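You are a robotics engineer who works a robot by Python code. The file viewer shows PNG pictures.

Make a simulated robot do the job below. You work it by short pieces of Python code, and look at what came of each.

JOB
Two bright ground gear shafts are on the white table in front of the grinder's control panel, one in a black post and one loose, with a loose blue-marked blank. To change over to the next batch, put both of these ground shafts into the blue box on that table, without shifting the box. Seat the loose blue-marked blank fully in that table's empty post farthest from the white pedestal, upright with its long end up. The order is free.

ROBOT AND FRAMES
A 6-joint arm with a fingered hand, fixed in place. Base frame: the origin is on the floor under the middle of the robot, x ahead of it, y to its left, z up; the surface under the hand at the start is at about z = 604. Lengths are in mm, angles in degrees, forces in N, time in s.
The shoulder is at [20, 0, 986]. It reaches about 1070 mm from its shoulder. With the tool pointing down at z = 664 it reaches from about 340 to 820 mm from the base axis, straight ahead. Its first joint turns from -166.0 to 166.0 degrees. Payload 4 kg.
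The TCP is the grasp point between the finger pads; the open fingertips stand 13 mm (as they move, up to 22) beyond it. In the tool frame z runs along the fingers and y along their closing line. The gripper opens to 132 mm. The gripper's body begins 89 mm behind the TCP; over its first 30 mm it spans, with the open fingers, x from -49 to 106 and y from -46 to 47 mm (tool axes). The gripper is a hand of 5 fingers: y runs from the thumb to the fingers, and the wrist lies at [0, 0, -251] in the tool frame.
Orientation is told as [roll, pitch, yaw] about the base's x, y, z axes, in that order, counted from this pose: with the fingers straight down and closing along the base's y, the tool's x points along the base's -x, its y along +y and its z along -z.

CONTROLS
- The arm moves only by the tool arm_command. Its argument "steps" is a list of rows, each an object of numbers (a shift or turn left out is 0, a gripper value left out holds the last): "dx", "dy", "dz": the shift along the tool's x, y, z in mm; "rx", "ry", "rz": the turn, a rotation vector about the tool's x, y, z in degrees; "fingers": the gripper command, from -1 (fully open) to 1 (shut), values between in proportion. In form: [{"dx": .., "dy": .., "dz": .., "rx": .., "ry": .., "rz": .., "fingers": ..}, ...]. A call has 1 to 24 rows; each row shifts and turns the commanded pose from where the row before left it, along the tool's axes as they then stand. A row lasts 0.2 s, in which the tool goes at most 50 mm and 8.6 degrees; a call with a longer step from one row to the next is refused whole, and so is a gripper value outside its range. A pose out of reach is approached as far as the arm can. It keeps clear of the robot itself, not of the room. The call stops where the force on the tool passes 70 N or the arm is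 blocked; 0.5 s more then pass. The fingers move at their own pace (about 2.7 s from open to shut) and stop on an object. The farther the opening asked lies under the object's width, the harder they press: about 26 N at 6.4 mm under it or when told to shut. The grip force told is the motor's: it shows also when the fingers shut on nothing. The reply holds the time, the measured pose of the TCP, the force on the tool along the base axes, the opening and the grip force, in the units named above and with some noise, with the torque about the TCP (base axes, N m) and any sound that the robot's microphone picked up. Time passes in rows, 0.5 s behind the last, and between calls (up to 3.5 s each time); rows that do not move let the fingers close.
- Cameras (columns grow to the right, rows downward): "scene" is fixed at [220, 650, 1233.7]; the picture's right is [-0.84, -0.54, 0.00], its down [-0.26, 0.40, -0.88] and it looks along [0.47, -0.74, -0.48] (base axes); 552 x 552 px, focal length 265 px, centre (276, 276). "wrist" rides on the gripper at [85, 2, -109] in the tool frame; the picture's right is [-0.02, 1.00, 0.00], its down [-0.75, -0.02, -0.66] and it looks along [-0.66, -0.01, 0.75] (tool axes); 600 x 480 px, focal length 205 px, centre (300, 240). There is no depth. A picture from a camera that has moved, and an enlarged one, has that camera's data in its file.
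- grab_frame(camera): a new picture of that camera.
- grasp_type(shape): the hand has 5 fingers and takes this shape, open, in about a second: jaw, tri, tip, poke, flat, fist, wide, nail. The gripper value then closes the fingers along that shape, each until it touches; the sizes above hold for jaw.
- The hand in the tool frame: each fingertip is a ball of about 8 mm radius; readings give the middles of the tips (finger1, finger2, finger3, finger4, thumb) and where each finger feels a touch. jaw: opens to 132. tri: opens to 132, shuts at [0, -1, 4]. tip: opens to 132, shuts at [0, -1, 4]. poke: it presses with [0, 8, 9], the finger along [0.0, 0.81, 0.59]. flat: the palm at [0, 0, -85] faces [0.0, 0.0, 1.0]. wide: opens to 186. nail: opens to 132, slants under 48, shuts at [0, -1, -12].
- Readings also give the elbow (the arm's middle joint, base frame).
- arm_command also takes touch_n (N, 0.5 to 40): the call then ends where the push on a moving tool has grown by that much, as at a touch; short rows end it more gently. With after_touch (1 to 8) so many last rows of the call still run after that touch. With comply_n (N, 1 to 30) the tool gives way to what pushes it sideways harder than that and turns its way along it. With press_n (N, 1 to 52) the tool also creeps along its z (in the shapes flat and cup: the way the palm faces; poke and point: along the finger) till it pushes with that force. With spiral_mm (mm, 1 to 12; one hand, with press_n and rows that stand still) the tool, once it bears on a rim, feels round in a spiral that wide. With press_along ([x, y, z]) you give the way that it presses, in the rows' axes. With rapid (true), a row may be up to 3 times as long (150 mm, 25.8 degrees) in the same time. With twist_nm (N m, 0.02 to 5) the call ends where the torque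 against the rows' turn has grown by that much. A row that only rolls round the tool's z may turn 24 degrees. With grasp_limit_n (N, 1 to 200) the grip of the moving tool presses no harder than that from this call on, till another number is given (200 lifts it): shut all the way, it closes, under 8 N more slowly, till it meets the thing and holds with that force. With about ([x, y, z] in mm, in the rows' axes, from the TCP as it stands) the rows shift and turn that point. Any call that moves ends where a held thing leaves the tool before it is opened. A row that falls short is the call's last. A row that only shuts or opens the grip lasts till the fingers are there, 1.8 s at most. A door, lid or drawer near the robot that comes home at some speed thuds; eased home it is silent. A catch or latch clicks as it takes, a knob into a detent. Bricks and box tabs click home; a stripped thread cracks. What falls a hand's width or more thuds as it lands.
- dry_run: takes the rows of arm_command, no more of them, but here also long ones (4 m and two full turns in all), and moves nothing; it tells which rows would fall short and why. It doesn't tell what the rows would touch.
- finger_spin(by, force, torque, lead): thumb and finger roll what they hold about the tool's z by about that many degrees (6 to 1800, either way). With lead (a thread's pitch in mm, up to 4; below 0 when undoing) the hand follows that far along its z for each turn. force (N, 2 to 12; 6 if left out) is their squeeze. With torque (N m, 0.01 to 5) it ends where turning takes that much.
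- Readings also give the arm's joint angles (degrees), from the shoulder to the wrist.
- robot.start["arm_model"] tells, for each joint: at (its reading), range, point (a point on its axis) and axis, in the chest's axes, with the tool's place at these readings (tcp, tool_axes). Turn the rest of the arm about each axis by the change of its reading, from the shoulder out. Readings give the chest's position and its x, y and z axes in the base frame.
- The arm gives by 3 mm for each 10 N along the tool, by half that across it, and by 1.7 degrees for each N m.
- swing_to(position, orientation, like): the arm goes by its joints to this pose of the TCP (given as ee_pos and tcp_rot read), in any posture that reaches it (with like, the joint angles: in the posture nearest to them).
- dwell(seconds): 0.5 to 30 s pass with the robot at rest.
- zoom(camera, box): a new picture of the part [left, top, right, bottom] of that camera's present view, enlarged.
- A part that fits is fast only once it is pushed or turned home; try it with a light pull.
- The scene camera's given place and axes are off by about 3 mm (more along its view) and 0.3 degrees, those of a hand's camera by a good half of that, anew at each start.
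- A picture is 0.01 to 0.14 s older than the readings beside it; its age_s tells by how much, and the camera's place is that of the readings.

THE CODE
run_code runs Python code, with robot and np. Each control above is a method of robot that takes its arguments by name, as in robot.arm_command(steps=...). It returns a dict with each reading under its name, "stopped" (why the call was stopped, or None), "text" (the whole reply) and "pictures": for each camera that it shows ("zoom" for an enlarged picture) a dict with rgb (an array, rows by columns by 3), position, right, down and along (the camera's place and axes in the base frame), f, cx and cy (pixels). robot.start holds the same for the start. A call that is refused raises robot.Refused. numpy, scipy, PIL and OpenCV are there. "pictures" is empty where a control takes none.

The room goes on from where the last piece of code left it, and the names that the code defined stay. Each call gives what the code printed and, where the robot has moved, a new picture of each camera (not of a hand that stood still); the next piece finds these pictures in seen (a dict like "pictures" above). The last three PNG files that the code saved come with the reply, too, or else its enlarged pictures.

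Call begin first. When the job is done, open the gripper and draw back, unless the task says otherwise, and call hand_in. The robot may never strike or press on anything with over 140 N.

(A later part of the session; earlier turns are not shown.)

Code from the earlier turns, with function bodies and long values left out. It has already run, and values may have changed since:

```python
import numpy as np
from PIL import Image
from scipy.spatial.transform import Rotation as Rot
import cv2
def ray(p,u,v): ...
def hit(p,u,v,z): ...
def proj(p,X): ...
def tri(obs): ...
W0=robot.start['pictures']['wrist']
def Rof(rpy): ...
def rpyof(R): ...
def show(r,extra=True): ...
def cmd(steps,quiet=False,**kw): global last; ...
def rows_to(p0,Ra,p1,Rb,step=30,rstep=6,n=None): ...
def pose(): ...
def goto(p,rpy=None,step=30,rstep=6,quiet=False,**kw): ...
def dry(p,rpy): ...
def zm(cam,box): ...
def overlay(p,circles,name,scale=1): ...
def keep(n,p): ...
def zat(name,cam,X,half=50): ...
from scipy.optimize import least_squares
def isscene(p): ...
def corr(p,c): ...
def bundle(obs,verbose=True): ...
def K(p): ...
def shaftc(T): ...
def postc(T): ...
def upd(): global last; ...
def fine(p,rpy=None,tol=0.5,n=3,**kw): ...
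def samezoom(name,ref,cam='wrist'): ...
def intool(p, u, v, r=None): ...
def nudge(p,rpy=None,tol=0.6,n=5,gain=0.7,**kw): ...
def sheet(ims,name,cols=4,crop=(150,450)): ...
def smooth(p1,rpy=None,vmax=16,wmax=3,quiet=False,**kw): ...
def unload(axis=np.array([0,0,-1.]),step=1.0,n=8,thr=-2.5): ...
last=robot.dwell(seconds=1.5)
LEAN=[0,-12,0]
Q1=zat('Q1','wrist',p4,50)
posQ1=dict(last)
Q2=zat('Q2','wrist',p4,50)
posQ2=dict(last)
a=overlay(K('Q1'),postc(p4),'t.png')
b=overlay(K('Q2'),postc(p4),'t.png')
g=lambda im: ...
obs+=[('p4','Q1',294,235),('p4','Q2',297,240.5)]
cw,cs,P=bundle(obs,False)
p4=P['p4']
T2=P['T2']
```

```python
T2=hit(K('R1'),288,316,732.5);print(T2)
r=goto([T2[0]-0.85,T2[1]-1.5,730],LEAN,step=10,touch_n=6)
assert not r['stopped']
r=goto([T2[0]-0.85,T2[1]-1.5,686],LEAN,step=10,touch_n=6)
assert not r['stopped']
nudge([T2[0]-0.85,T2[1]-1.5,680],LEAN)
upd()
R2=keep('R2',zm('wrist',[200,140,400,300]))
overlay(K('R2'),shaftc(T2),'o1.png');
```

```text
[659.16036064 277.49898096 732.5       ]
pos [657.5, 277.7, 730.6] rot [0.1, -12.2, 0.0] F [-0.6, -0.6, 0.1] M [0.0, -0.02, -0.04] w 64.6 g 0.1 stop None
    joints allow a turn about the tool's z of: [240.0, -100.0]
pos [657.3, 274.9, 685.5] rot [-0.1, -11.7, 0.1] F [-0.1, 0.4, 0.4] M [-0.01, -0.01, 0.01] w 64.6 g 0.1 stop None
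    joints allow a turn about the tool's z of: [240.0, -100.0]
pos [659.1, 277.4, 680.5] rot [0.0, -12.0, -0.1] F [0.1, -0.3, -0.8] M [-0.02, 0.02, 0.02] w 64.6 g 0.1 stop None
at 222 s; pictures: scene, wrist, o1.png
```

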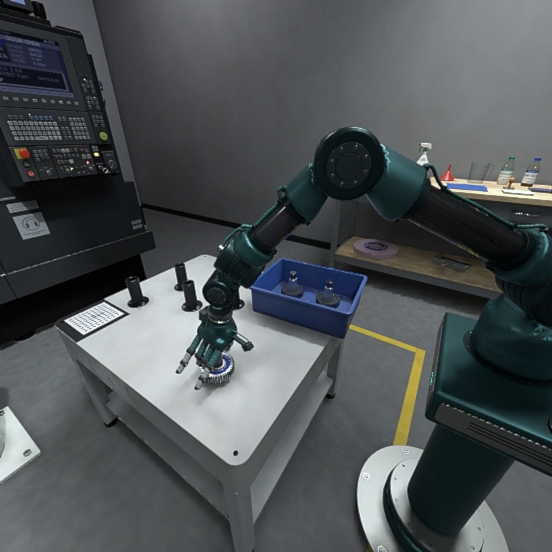

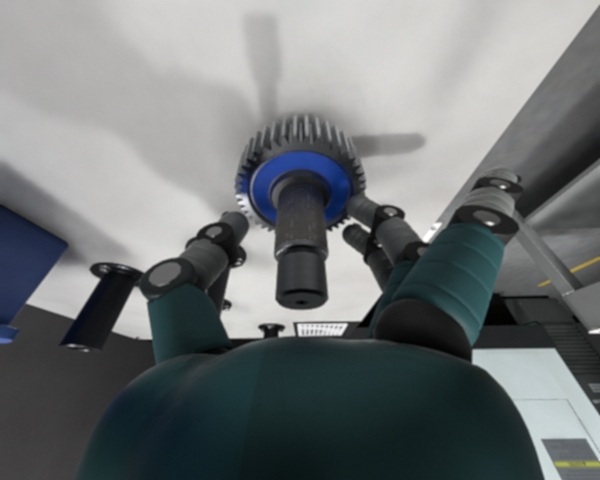

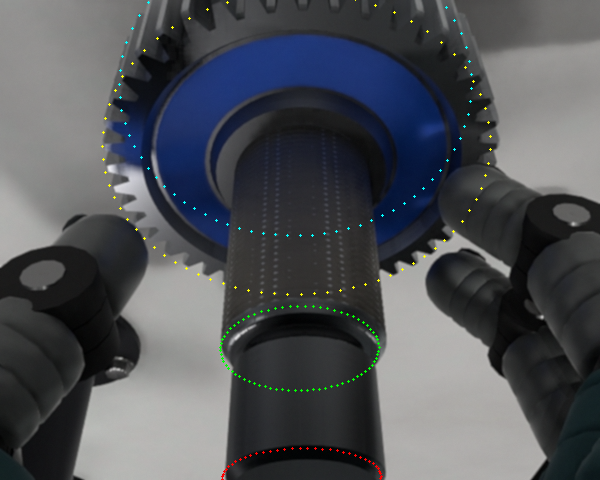

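```python
def camtool(p,r):
    R=Rof(r['tcp_rot']);M=np.stack([p['right'],p['down'],p['along']],1)
    return R.T@(np.array(p['position'])-r['ee_pos']),R.T@M
L=[camtool(W0,robot.start),camtool(Q1,posQ1),camtool(Q2,posQ2),camtool(R2,last)]
for a,b in L: print(a.round(2),Rot.from_matrix(b).as_euler('xyz',degrees=True).round(2))
print(R2['position'])
for i in range(3):
    upd();p=robot.grab_frame(camera='wrist')['pictures']['wrist'];print(last['ee_pos'],last['tcp_rot'],p['position'],camtool(p,last)[0].round(2))
```

```text
[  86.9    1.2 -108.5] [-4.115e+01 -4.000e-02  9.119e+01]
[  85.94    1.28 -109.86] [-41.23   0.15  91.01]
[  84.78    2.38 -109.51] [-4.127e+01  3.000e-02  9.110e+01]
[  85.62    1.01 -109.9 ] [-41.08   0.1   91.22]
[552.6 278.6 770.2]
[659.2, 277.5, 680.5] [0.0, -12.0, -0.1] [552.6 278.6 770.2] [  85.62    0.91 -109.9 ]
[659.2, 277.5, 680.5] [0.0, -12.0, -0.1] [552.6 278.7 770.2] [  85.62    1.01 -109.9 ]
[659.2, 277.4, 680.5] [0.0, -12.0, -0.1] [552.6 278.6 770.2] [  85.62    1.01 -109.9 ]
at 224 s; pictures: scene, wrist
```

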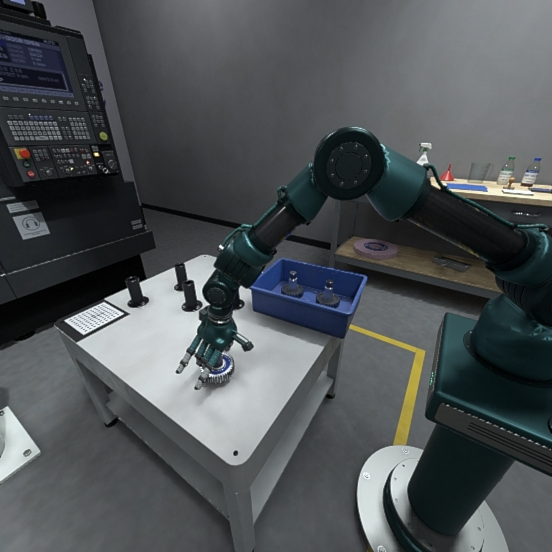

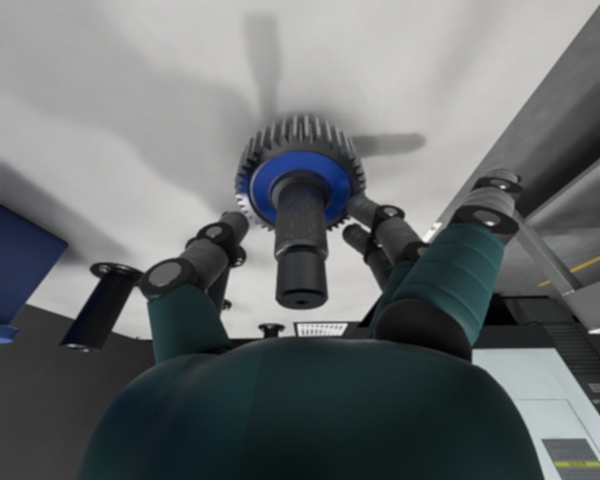

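```python
Rref=keep('Rref',zm('wrist',[175,110,425,310]));Rrefpose=dict(last)
cmd([dict(dx=0.4,fingers=0.35),dict()])
cmd([dict(fingers=1),dict(),dict(),dict()],grasp_limit_n=60);print(last['fingertips'])
last=robot.dwell(seconds=1.5);show(last);print(last['fingertips'])
R3=samezoom('R3','Rref')
Image.fromarray(np.hstack([Rref['rgb'],R3['rgb']])).save('o1.png')
```

```text
pos [659.2, 277.5, 680.5] rot [0.0, -12.0, -0.1] F [-0.3, 0.6, -0.3] M [0.0, 0.0, 0.01] w 43.2 g 0.0 stop None
    joints allow a turn about the tool's z of: [240.0, -100.0]
pos [659.0, 277.8, 680.0] rot [0.1, -12.0, -0.1] F [1.3, 0.1, -0.5] M [0.05, 0.0, -0.01] w 25.1 g 26.1 stop None
    mean force: [0.67, 0.01, 0.13]
    touch: [-, [8.7, 17.8, 4.8], [-8.2, 16.6, 3.7], -, [0.0, -14.1, 3.1]]
    joints allow a turn about the tool's z of: [240.0, -100.0]
[[34.7, 84.2, 0.2], [11.4, 21.9, 5.4], [-10.9, 20.0, 4.3], [-34.8, 83.6, 0.9], [0.4, -20.7, 3.4]]
pos [659.0, 277.8, 680.0] rot [0.1, -12.0, -0.1] F [1.9, 0.2, -0.4] M [0.03, 0.0, 0.01] w 25.1 g 26.3 stop None
    mean force: [1.62, -0.5, -0.15]
    touch: [-, [7.9, 17.8, 4.9], [-8.2, 16.2, 3.5], -, [0.0, -13.8, 2.8]]
[[35.7, 78.3, 4.6], [11.4, 21.9, 5.4], [-10.9, 20.0, 4.3], [-36.0, 78.1, 3.9], [0.4, -20.7, 3.4]]
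at 230 s; pictures: scene, wrist, o1.png
```

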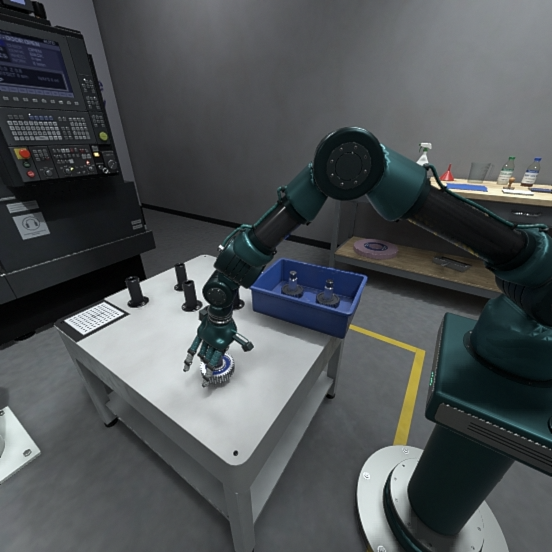

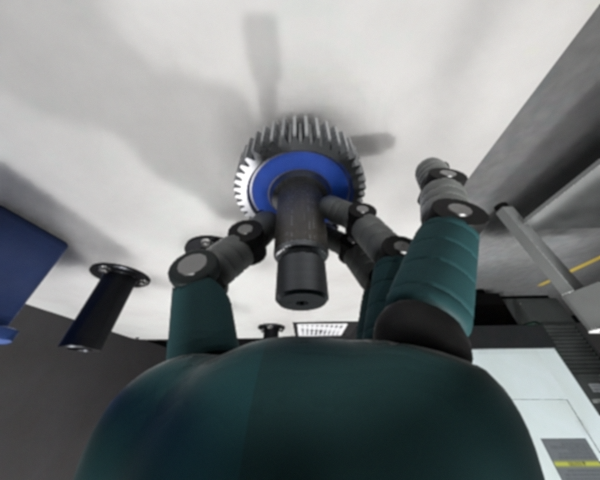

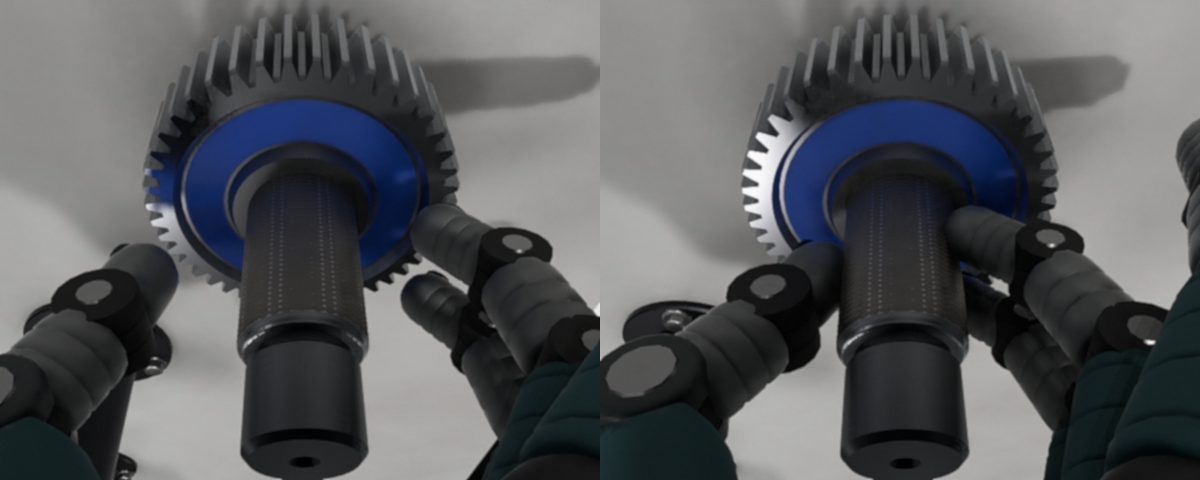

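```python
def brow(v,**k):
    d=pose()[1].T@np.array(v,float);return dict(dx=float(d[0]),dy=float(d[1]),dz=float(d[2]),**k)
ims=[R3['rgb']]
for i in range(7):
    cmd([brow([0,0,1.5 if i<5 else 4]),dict(),dict()],quiet=True)
    F=last.get('mean force',last['wrist_force'])
    print(last['ee_pos'],last['tcp_rot'],F,last['width'],last['grasp_force'],[last['fingertips'][j] for j in (1,2,4)])
    ims.append(zm('wrist',[175,110,425,310])['rgb'])
sheet(ims,'o1.png')
```

```text
[659.2, 277.7, 680.2] [0.1, -12.0, -0.1] [1.12, -0.07, -3.59] 25.0 26.0 [[11.4, 21.9, 5.4], [-10.9, 20.0, 4.3], [0.4, -20.7, 3.4]]
[659.2, 277.7, 680.5] [0.1, -12.0, -0.1] [0.16, 0.12, -8.68] 25.0 25.8 [[11.4, 21.9, 5.4], [-10.9, 20.0, 4.3], [0.5, -20.0, 2.6]]
[658.5, 276.4, 681.3] [0.0, -12.0, -0.1] [0.41, -0.11, -12.51] 24.6 26.2 [[11.9, 23.3, 5.9], [-10.9, 20.0, 4.3], [0.5, -20.0, 2.6]]
[659.4, 275.5, 681.6] [-0.1, -12.0, -0.1] [-0.11, 0.24, -14.55] 24.5 26.0 [[11.9, 23.3, 5.9], [-12.1, 20.6, 4.8], [0.5, -20.0, 2.6]]
[659.0, 277.0, 682.0] [-0.1, -12.0, -0.1] [-0.43, -0.22, -15.74] 24.4 25.9 [[11.9, 23.3, 5.9], [-12.1, 20.6, 4.8], [0.5, -20.0, 2.6]]
[658.1, 276.6, 691.8] [0.0, -12.0, -0.1] [-0.15, 0.22, -16.2] 24.4 26.6 [[11.9, 23.3, 5.9], [-12.1, 20.6, 4.8], [0.5, -20.0, 2.6]]
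[658.5, 277.9, 696.0] [0.0, -12.0, -0.1] [0.04, 0.02, -16.14] 24.4 26.1 [[11.9, 23.3, 5.9], [-12.1, 20.6, 4.8], [0.5, -20.0, 2.6]]
at 235 s; pictures: scene, wrist, o1.png
```

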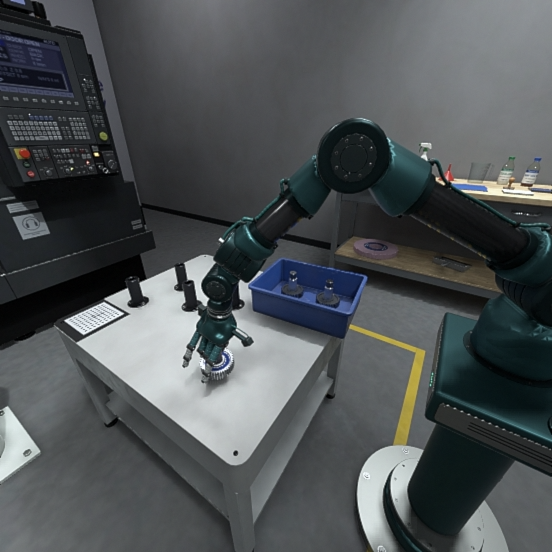

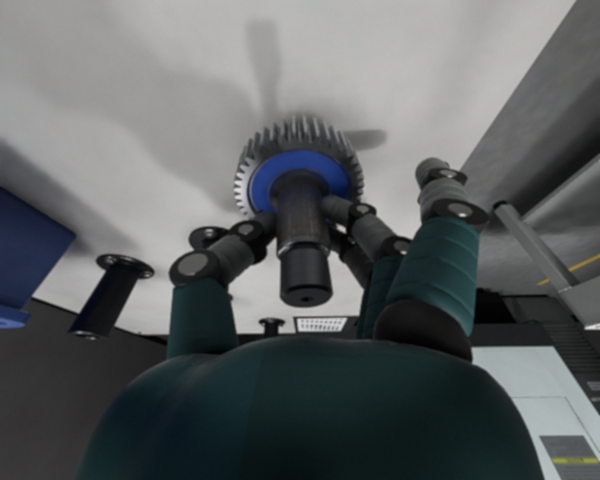

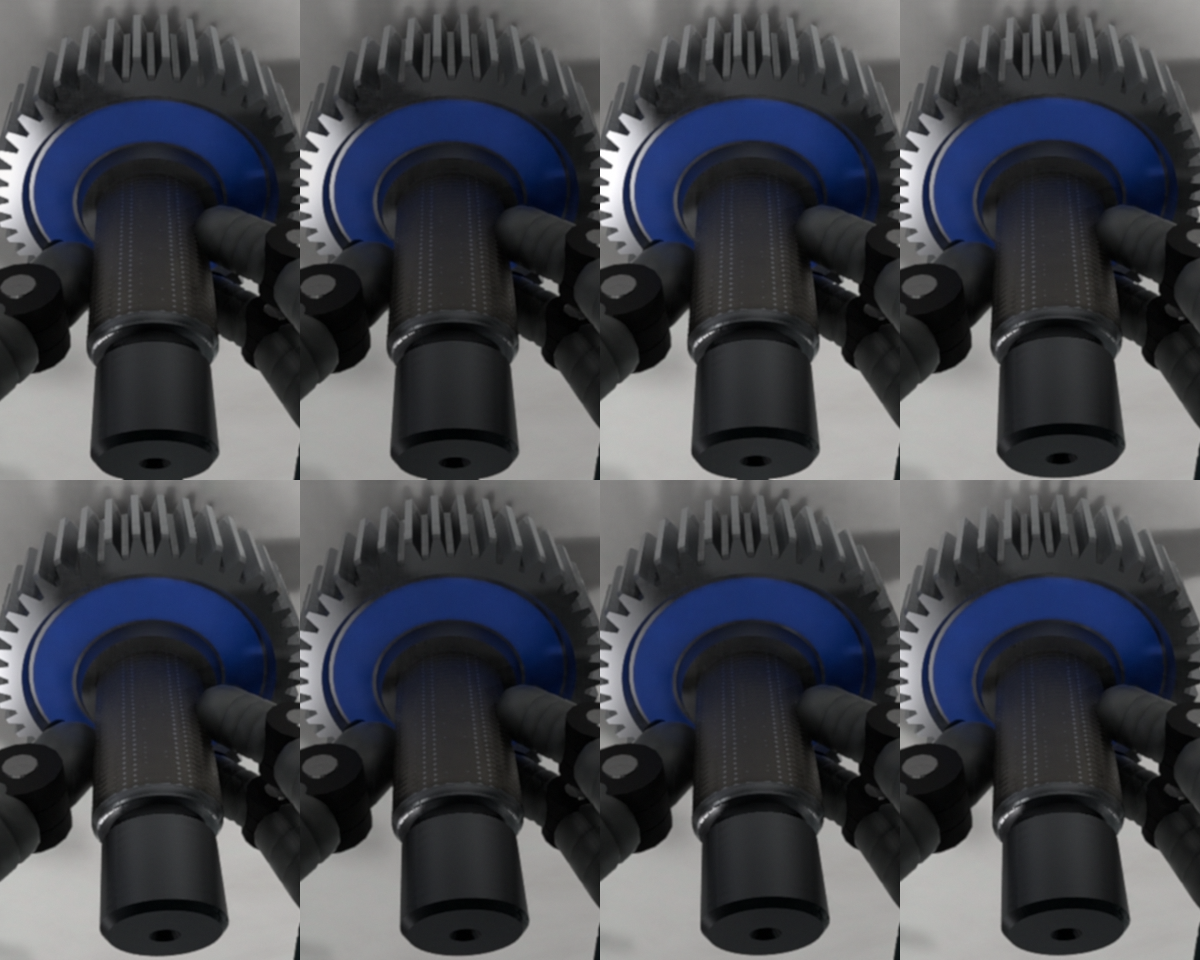

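```python
r=smooth([659,277,835],LEAN,vmax=14)
assert not r['stopped'] and r['wrist_force'][2]<-13
r=smooth([770,110,835],LEAN,vmax=14)
assert not r['stopped'] and r['wrist_force'][2]<-13
r=smooth([p4[0]-1,p4[1]-1,830],LEAN,vmax=14)
assert not r['stopped'] and r['wrist_force'][2]<-13
r=smooth([p4[0]-1,p4[1]-1,808],LEAN,vmax=6)
upd();show(last)
U1=keep('U1',zm('wrist',[175,110,425,310]));U2=keep('U2',zm('scene',[190,225,282,317]))
Image.fromarray(cv2.resize(g(U1['rgb']),None,fx=2,fy=2,interpolation=cv2.INTER_CUBIC)).save('o1.png')
Image.fromarray(cv2.resize(g(U2['rgb']),None,fx=2,fy=2,interpolation=cv2.INTER_CUBIC)).save('o2.png')
```

```text
pos [658.6, 276.5, 836.7] rot [0.0, -12.0, 0.0] F [-0.5, -0.3, -16.1] M [-0.04, -0.04, -0.01] w 24.1 g 25.8 stop None
    touch: [-, [9.4, 18.1, 5.0], [-8.6, 15.9, 5.6], -, [-0.2, -13.2, 3.1]]
    joints allow a turn about the tool's z of: [240.0, -100.0]
pos [770.6, 108.7, 832.2] rot [0.0, -12.0, -0.1] F [0.3, -0.4, -15.0] M [-0.03, 0.08, -0.02] w 24.1 g 25.9 stop None
    touch: [-, [8.1, 18.3, 5.3], [-7.7, 15.7, 4.2], -, [-0.3, -12.6, 2.7]]
    joints allow a turn about the tool's z of: [250.0, -90.0]
pos [862.9, -30.6, 831.0] rot [0.0, -12.0, -0.1] F [0.3, 0.5, -15.5] M [-0.02, -0.01, -0.03] w 23.8 g 26.0 stop None
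    touch: [-, [8.7, 18.1, 4.0], [-7.5, 16.0, 5.4], -, [0.1, -13.3, 3.0]]
    joints allow a turn about the tool's z of: [260.0, -80.0]
pos [865.0, -31.0, 809.3] rot [0.0, -11.8, 0.3] F [0.0, -0.7, -17.4] M [-0.04, -0.03, 0.01] w 23.8 g 26.1 stop None
    touch: [-, [9.4, 18.2, 4.6], [-8.9, 15.1, 5.1], -, [0.1, -13.0, 2.8]]
    joints allow a turn about the tool's z of: [260.0, -80.0]
pos [864.9, -30.9, 809.3] rot [0.0, -11.8, 0.3] F [0.8, 0.7, -15.7] M [-0.05, 0.01, 0.03] w 23.8 g 25.9 stop None
    mean force: [-0.12, -0.03, -16.37]
    touch: [-, [8.3, 17.5, 5.4], [-8.2, 16.3, 5.6], -, [-0.3, -13.1, 3.5]]
at 248 s; pictures: scene, wrist, o1.png, o2.png
```

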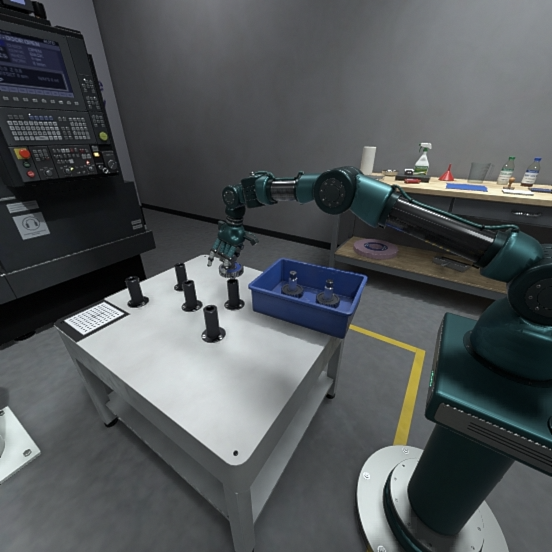

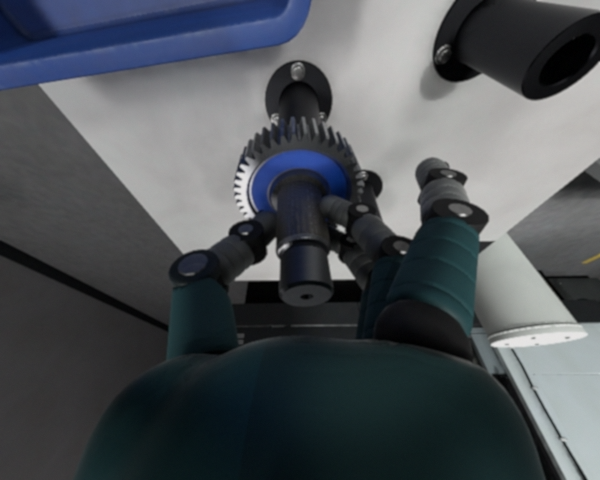

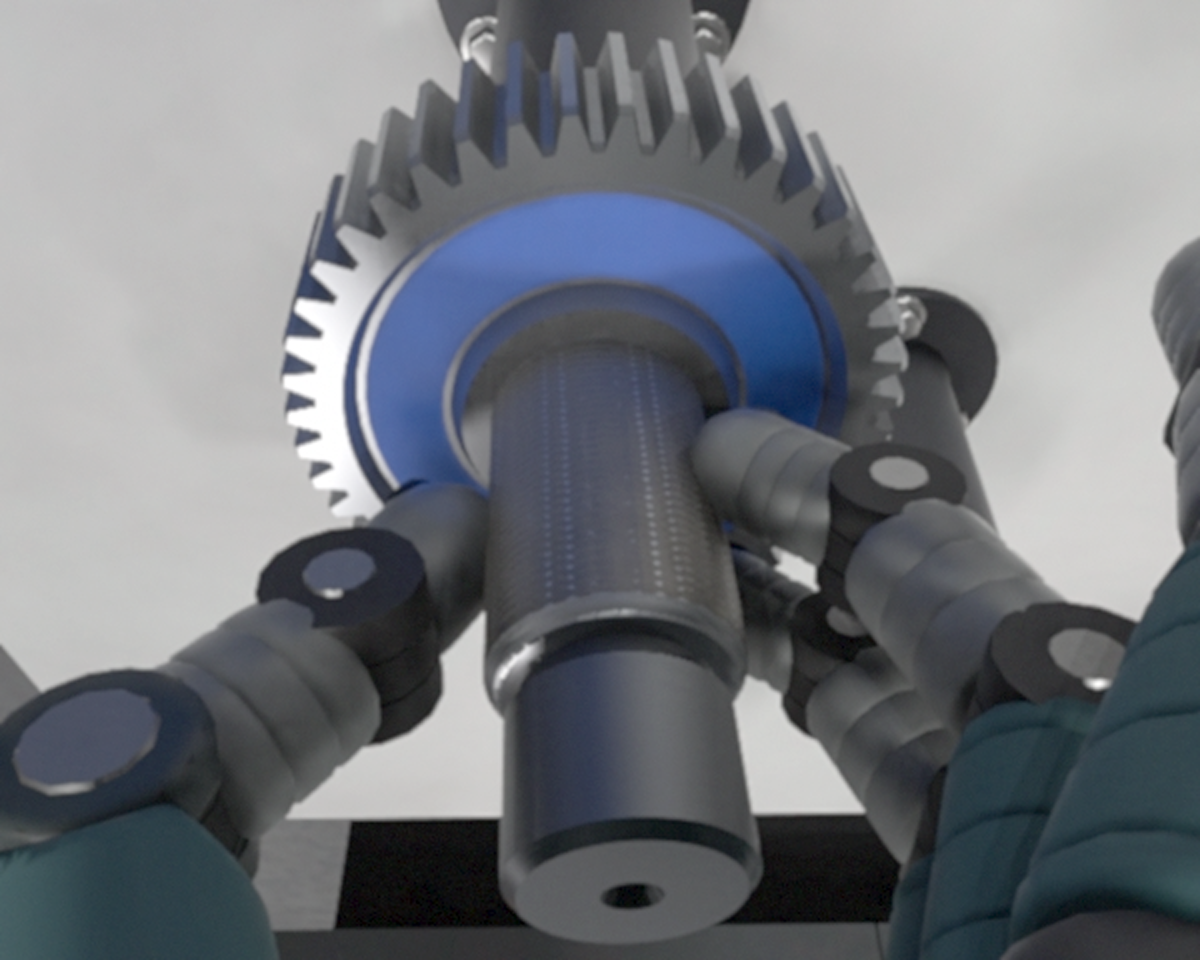

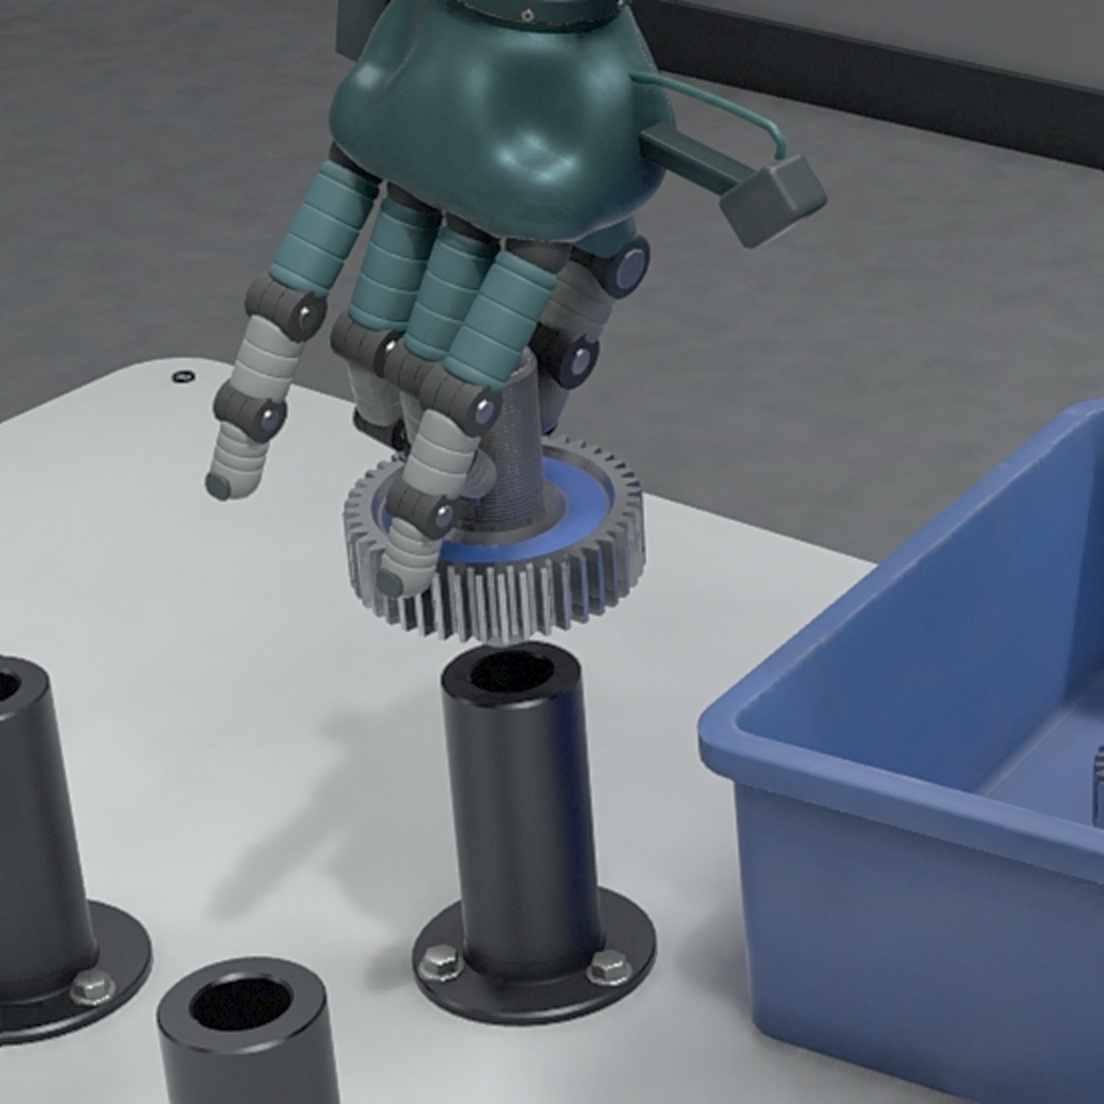

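```python
from scipy.ndimage import map_coordinates, gaussian_filter
def ringpts(p,c,angs):
    im=p['rgb'].astype(float);bl=(im[...,2]-im[...,0])/(im.sum(-1)+30);bl=gaussian_filter(bl,0.8)
    out=[]
    for a in np.radians(angs):
        d=np.array([np.cos(a)*1.0,-np.sin(a)*0.76]);t=np.arange(95,128,0.25)
        q=c+t[:,None]*d;v=map_coordinates(bl,[q[:,1]-0.5,q[:,0]-0.5],order=1)
        lev=np.median(v[:24])
        idx=np.where(v<lev*0.6)[0]
        if len(idx) and idx[0]>24: out.append(q[idx[0]])
    return np.array(out)
angs=np.arange(0,206,5)
pr=ringpts(Rref,np.array([300,191.]),angs);pu=ringpts(U1,np.array([298.5,184.]),angs)
ims=[]
for p,pts in((Rref,pr),(U1,pu)):
    im=cv2.resize(g(p['rgb']),None,fx=2,fy=2,interpolation=cv2.INTER_CUBIC)
    for q in pts: cv2.circle(im,(int(q[0]*2),int(q[1]*2)),2,(255,0,0),-1)
    ims.append(im[:,250:950])
Image.fromarray(np.hstack(ims)).save('o1.png')
```

```text
at 248 s; pictures: o1.png
```

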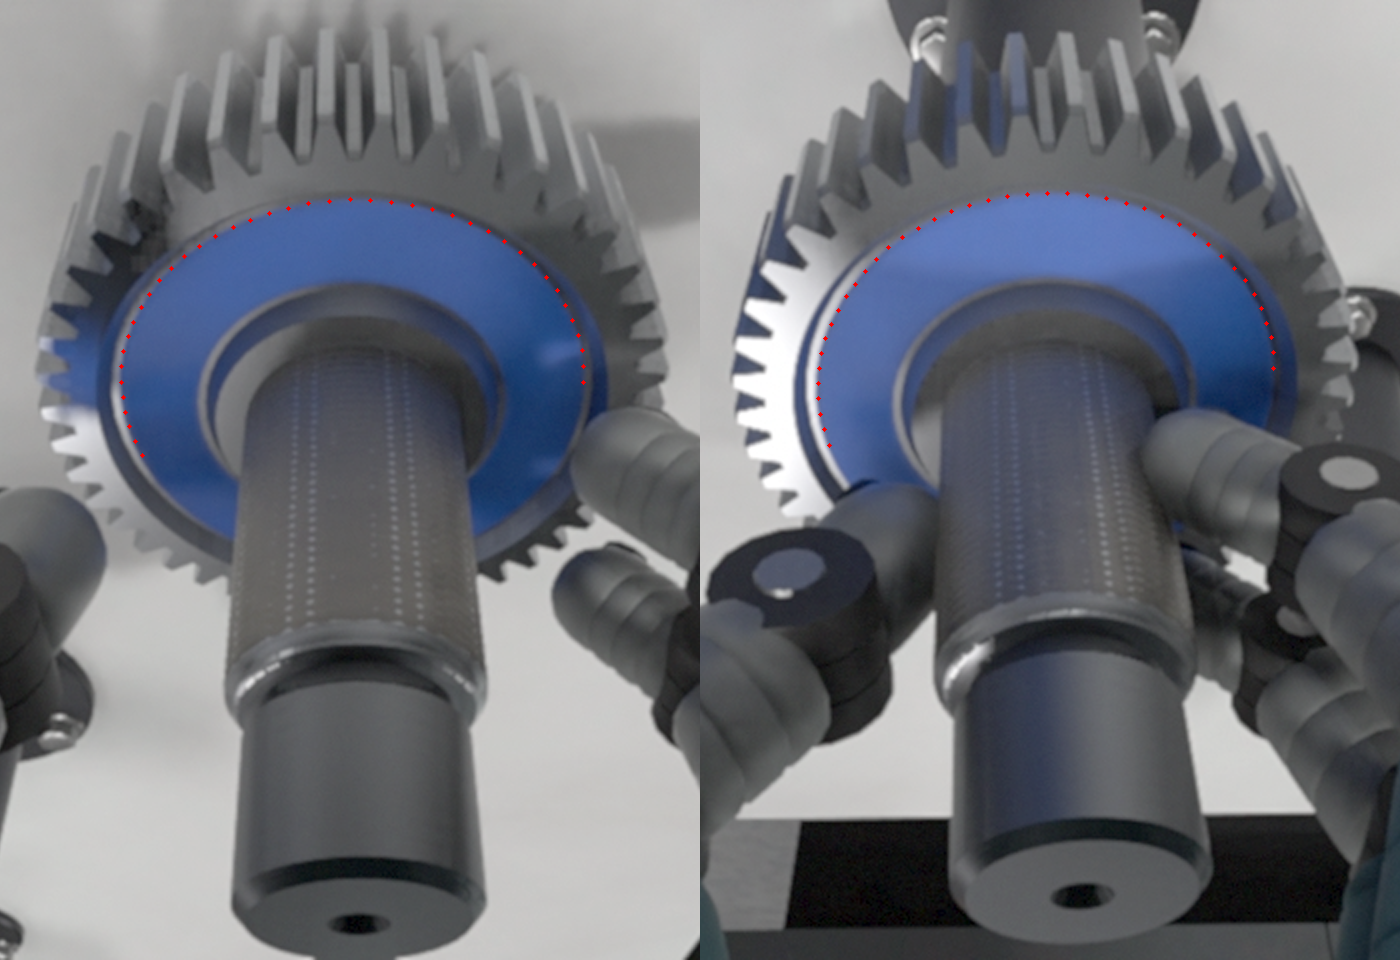

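```python
def circ_res(p,pts,C,ax,r):
    out=[]
    for u,v in pts:
        o,d=ray(p,u,v);X=o+d*((C-o)@ax)/(d@ax);out.append(np.linalg.norm(X-C)-r)
    return np.array(out)
topref=np.array([(359+250)/2,923/2]);topU=np.array([(1082-700+250)/2,895/2])
pR=K('Rref');ez=np.array([0,0,1.])
def f(x):
    T=np.array([x[0],x[1],732.5])
    return np.r_[circ_res(pR,pr,T-ez*x[2],ez,x[3])/0.15,(proj(pR,T)-topref)/1.0]
s=least_squares(f,[659,278,82,32]);print(s.x,np.abs(s.fun).max());hr,rr=s.x[2:]
def fitblank(p,pts,top,x0):
    def ax(x): a=np.array([x[3],x[4],1.]);return a/np.linalg.norm(a)
    def f(x): return np.r_[circ_res(p,pts,x[:3]-ax(x)*hr,ax(x),rr)/0.15,(proj(p,x[:3])-top)/1.0]
    s=least_squares(f,np.r_[x0,0,0]);a=ax(s.x)
    print('top',s.x[:3].round(1),'tilt x,y deg',np.degrees(s.x[3:]).round(2),'bottom',(s.x[:3]-a*128).round(1),'res',np.abs(s.fun).max().round(2),'sd',np.sqrt(np.diag(np.linalg.inv(s.jac.T@s.jac))).round(3))
    return s.x[:3],a
Tb,ab=fitblank(K('U1'),pu,topU,[865,-29,858])
print('post',p4)
def overlay_ax(p,T,a,circles,name,scale=2):
    im=cv2.resize(g(p['rgb']),None,fx=scale,fy=scale,interpolation=cv2.INTER_CUBIC)
    e1=np.cross([0,1,0],a);e1/=np.linalg.norm(e1);e2=np.cross(a,e1);t=np.linspace(0,2*np.pi,61)[:,None]
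    for C,r,aa,col in [(T-a*h,r,1,(255,0,0)) for h,r in circles]+[(p4,14.5,0,(0,255,0)),(p4,23,0,(0,255,0))]:
        Pn=C+r*(np.cos(t)*(e1 if aa else np.array([1,0,0]))+np.sin(t)*(e2 if aa else np.array([0,1,0])))
        for q in proj(p,Pn)*scale: cv2.circle(im,(int(round(q[0])),int(round(q[1]))),1,col,-1)
    Image.fromarray(im).save(name)
overlay_ax(K('U2'),Tb,ab,[(79,47.5),(104,47.5),(128,12)],'o2.png')
```

```text
[658.45251039 278.89265037  82.47444614  36.20036746] 2.946148257886989
top [862.3 -28.7 859.5] tilt x,y deg [-3.14  2.01] bottom [869.3 -33.1 731.8] res 1.39 sd [0.698 0.193 0.248 0.009 0.003]
post [864.85861261 -30.656808   717.14130317]
at 248 s; pictures: o2.png
```

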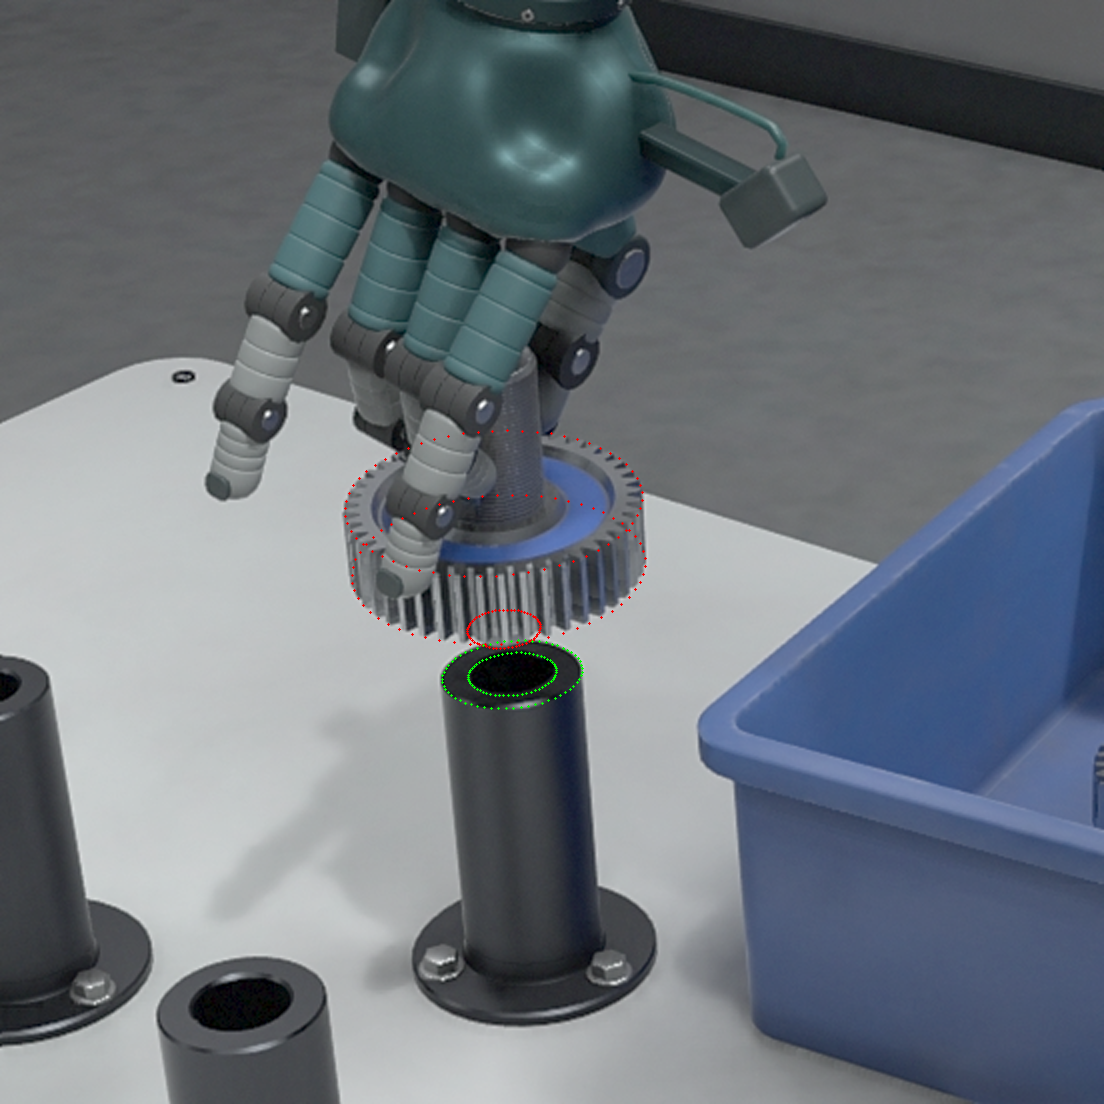

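```python
def sidepts(p,rows,uc,half=(50,80)):
    im=gaussian_filter(p['rgb'].astype(float).mean(-1),0.6);out=[]
    for v in rows:
        for sgn in (-1,1):
            t=np.arange(half[0],half[1],0.1);val=map_coordinates(im,[np.full_like(t,v-0.5),uc+sgn*t-0.5],order=1)
            gr=np.gradient(val);i=np.argmax(gaussian_filter(gr,5))
            if val[min(i+35,len(t)-1)]-val[max(i-35,0)]>50: out.append((uc+sgn*t[i],v))
    return np.array(out)
def side_res(p,pts,T,a,r):
    out=[]
    for u,v in pts:
        o,d=ray(p,u,v);n=np.cross(d,a);n/=np.linalg.norm(n);out.append(abs((T-o)@n)-r)
    return np.array(out)
sr=sidepts(Rref,range(375,440,5),304);su=sidepts(U1,range(368,404,4),311)
print(sr.round(1).tolist());print(su.round(1).tolist())
def f(x):
    T=np.array([x[0],x[1],732.5])
    return np.r_[circ_res(pR,pr,T-ez*x[2],ez,x[3])/0.15,(proj(pR,T)-topref)/1.0,side_res(pR,sr,T,ez,x[4])/0.08]
s=least_squares(f,[659,278,82,36,14],loss='soft_l1');print(s.x,np.abs(s.fun).max());hr,rr,rs=s.x[2:]
def fitblank(p,pts,top,sp,x0):
    def ax(x): a=np.array([x[3],x[4],1.]);return a/np.linalg.norm(a)
    def f(x): return np.r_[circ_res(p,pts,x[:3]-ax(x)*hr,ax(x),rr)/0.15,(proj(p,x[:3])-top)/1.0,side_res(p,sp,x[:3],ax(x),rs)/0.08]
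    s=least_squares(f,np.r_[x0,0,0],loss='soft_l1');a=ax(s.x)
    print('top',s.x[:3].round(1),'tilt x,y deg',np.degrees(s.x[3:]).round(2),'bottom',(s.x[:3]-a*128).round(1),'res',np.abs(s.fun).max().round(2),'sd',np.sqrt(np.diag(np.linalg.inv(s.jac.T@s.jac))).round(3))
    return s.x[:3],a
fitblank(pR,pr,topref,sr,[659,278,732])
Tb,ab=fitblank(K('U1'),pu,topU,su,[865,-29,858])
```

```text
[[245.4, 375.0], [361.4, 375.0], [245.2, 380.0], [361.8, 380.0], [244.7, 385.0], [362.3, 385.0], [244.4, 390.0], [362.7, 390.0], [244.1, 395.0], [363.3, 395.0], [243.7, 400.0], [363.7, 400.0], [243.4, 405.0], [364.2, 405.0], [243.1, 410.0], [364.7, 410.0], [242.7, 415.0], [365.2, 415.0], [242.4, 420.0], [365.6, 420.0], [242.1, 425.0], [366.1, 425.0], [241.7, 430.0], [366.7, 430.0], [241.4, 435.0], [367.0, 435.0]]
[[251.8, 368.0], [369.4, 368.0], [251.7, 372.0], [370.2, 372.0], [251.7, 376.0], [370.8, 376.0], [251.6, 380.0], [371.4, 380.0], [251.6, 384.0], [372.2, 384.0], [251.5, 388.0], [372.9, 388.0], [251.5, 392.0], [373.4, 392.0], [251.4, 396.0], [374.2, 396.0], [251.3, 400.0], [374.8, 400.0]]
[658.21058529 278.35451467  82.72294934  35.79851818  14.01574917] 6.504053523913977
top [658.4 278.2 734. ] tilt x,y deg [ 0.94 -0.48] bottom [656.3 279.3 606. ] res 6.44 sd [0.149 0.022 0.181 0.003 0.001]
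top [862.6 -28.6 860.6] tilt x,y deg [-2.1   2.07] bottom [867.3 -33.2 732.8] res 6.23 sd [0.178 0.028 0.21  0.003 0.001]
at 248 s; pictures: none, as the robot has not moved
```

```python
print(s.fun[:len(pr)].round(1));print(s.fun[len(pr):len(pr)+2].round(1));print(s.fun[len(pr)+2:].round(1))
print({k:v for k,v in Rref.items() if k!='rgb'})
```

```text
[ 5.2  5.9  6.5  6.   5.5  4.9  5.6  4.6  4.5  3.6  2.8  2.8  1.9  1.7
  1.   0.7 -0.2 -0.6 -0.5 -1.  -1.1 -1.4 -1.7 -2.  -2.1 -1.2 -1.3 -0.2
 -0.8 -0.1 -0.4 -0.7 -0.2 -0.6 -0.3  0.  -0.8 -1.8 -1.9 -1.5 -1.2 -0.3]
[ 0.5 -0.6]
[-0.   0.1 -0.3 -0.2  0.2 -0.2  0.2 -0.5  0.2 -0.2  0.5 -0.5  0.5 -0.5
  0.5 -0.5  0.8 -0.5  0.8 -0.8  0.8 -0.8  1.  -0.5  1.  -1. ]
{'position': array([552.6, 278.6, 770.2]), 'right': array([0.0222, 0.9997, 0.0061]), 'down': array([ 0.6005, -0.0182,  0.7994]), 'along': array([ 0.7993, -0.014 , -0.6007]), 'f': 492.4, 'cx': 300.0, 'cy': 312.0, 'age_s': 0.03}
at 248 s; pictures: none, as the robot has not moved
```

```python
def axv(x): a=np.array([x[0],x[1],1.]);return a/np.linalg.norm(a)
def one(p,pts,top,sp,T,a,m): return np.r_[circ_res(p,pts,T-a*m[0],a,m[1])/0.15,(proj(p,T)-top)/1.0,side_res(p,sp,T,a,m[2])/0.08]
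def joint(pU,pu,topU,su,x0):
    def f(x):
        return np.r_[one(pR,pr,topref,sr,x[3:6],axv(x[6:8]),x[:3]),one(pU,pu,topU,su,x[8:11],axv(x[11:13]),x[:3]),np.degrees(x[6])/0.15,np.degrees(x[7])/0.3,(x[2]-14)/0.05,(x[5]-732.5)/1.0]
    s=least_squares(f,np.r_[82,36,14,658,278,732.5,0,0,x0,0,0]);x=s.x
    print('model',x[:3].round(2),'ref',x[3:6].round(1),np.degrees(x[6:8]).round(2),'maxres',np.abs(s.fun).max().round(1))
    a=axv(x[11:13]);print('top',x[8:11].round(1),'tilt',np.degrees(x[11:13]).round(2),'bottom',(x[8:11]-128*a).round(1))
    return x[8:11],a
Tb,ab=joint(K('U1'),pu,topU,su,[865,-29,858])
overlay_ax(K('U2'),Tb,ab,[(79,47.5),(104,47.5),(128,12)],'o2.png',3)
im=np.array(Image.open('o2.png'))[550:1150,450:1050];Image.fromarray(cv2.resize(im,None,fx=1.7,fy=1.7,interpolation=cv2.INTER_CUBIC)).save('o2.png')
```

```text
model [81.87 36.04 13.99] ref [658.1 278.2 732.6] [ 0.16 -0.49] maxres 2.0
top [862.4 -28.7 859.4] tilt [-2.73  2.03] bottom [868.5 -33.2 731.6]
at 248 s; pictures: o2.png
```

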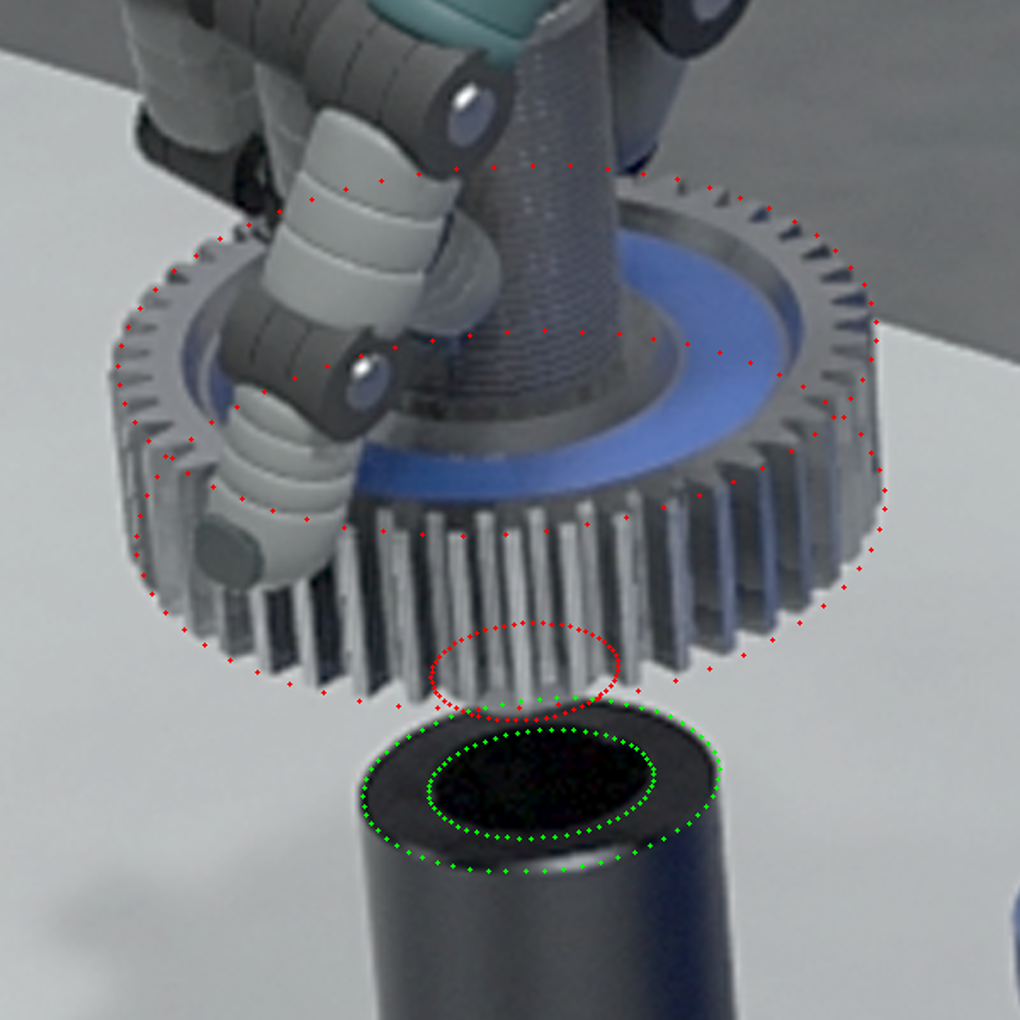

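```python
def correct(Tb,ab,Bt,frac=0.9):
    B=Tb-128*ab;rv=np.cross(ab,ez)*frac;Rc=Rot.from_rotvec(rv).as_matrix()
    p0,Ra=pose();p1=np.array(Bt)+Rc@(p0-B)
    print('to',p1.round(1),rpyof(Rc@Ra).round(1))
    return p1,Rc@Ra
p1,Rb=correct(Tb,ab,[865.0,-30.4,724])
dry(p1,Rb)
p0,Ra=pose();cmd(rows_to(p0,Ra,p1,Rb,n=6)+[dict(),dict()])
def look(name):
    p=keep(name,zm('wrist',[175,110,425,310]))
    im=gaussian_filter(p['rgb'].astype(float).mean(-1),1.5)
    sub=im[435:468,292:335];m=sub<(sub.min()+0.45*(np.median(sub)-sub.min()))
    yy,xx=np.nonzero(m);top=np.array([xx.mean()+292.5,yy.mean()+435.5])
    pts=ringpts(p,np.array([298.5,184.]),angs);sp=sidepts(p,range(368,404,4),top[0]-5)
    return p,pts,top,sp
def lookshow(L,name='o1.png'):
    p,pts,top,sp=L;im=cv2.resize(g(p['rgb']),None,fx=2,fy=2,interpolation=cv2.INTER_CUBIC)
    for q in list(pts)+[top]+list(sp): cv2.circle(im,(int(q[0]*2),int(q[1]*2)),2,(255,0,0),-1)
    Image.fromarray(im[:,200:1000]).save(name)
L=look('U3');lookshow(L);print(L[2],len(L[1]),len(L[3]))
Tb,ab=joint(K('U3'),L[1],L[2],L[3],[865,-30,852])
U4=samezoom('U4','U2','scene')
overlay_ax(K('U4'),Tb,ab,[(79,47.5),(104,47.5),(128,12)],'o2.png',3)
im=np.array(Image.open('o2.png'))[550:1150,450:1050];Image.fromarray(cv2.resize(im,None,fx=1.5,fy=1.5,interpolation=cv2.INTER_CUBIC)).save('o2.png')
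```

```text
to [864.8 -30.6 801.8] [ 1.9 -9.3 -0. ]
every row is in reach
fingertips at the last pose, as now bent (base frame): [[831.0, 46.0, 795.0], [854.0, -10.0, 796.0], [878.0, -12.0, 800.0], [900.0, 46.0, 806.0], [866.0, -52.0, 798.0]]
pos [863.9, -32.1, 801.6] rot [1.8, -9.5, 0.0] F [0.4, -0.2, -16.1] M [-0.04, -0.04, 0.0] w 23.5 g 25.6 stop None
    mean force: [0.08, 0.03, -16.11]
    touch: [-, [9.2, 17.2, 4.2], [-7.4, 16.7, 5.5], -, [0.0, -13.5, 3.2]]
    joints allow a turn about the tool's z of: [260.0, -80.0]
[314.99811321 445.92264151] 42 18
model [81.87 36.06 13.99] ref [658.1 278.2 732.6] [ 0.13 -0.5 ] maxres 2.0
top [861.9 -29.5 852.7] tilt [-1.21  0.26] bottom [864.6 -30.  724.7]
at 250 s; pictures: scene, wrist, o1.png, o2.png
```

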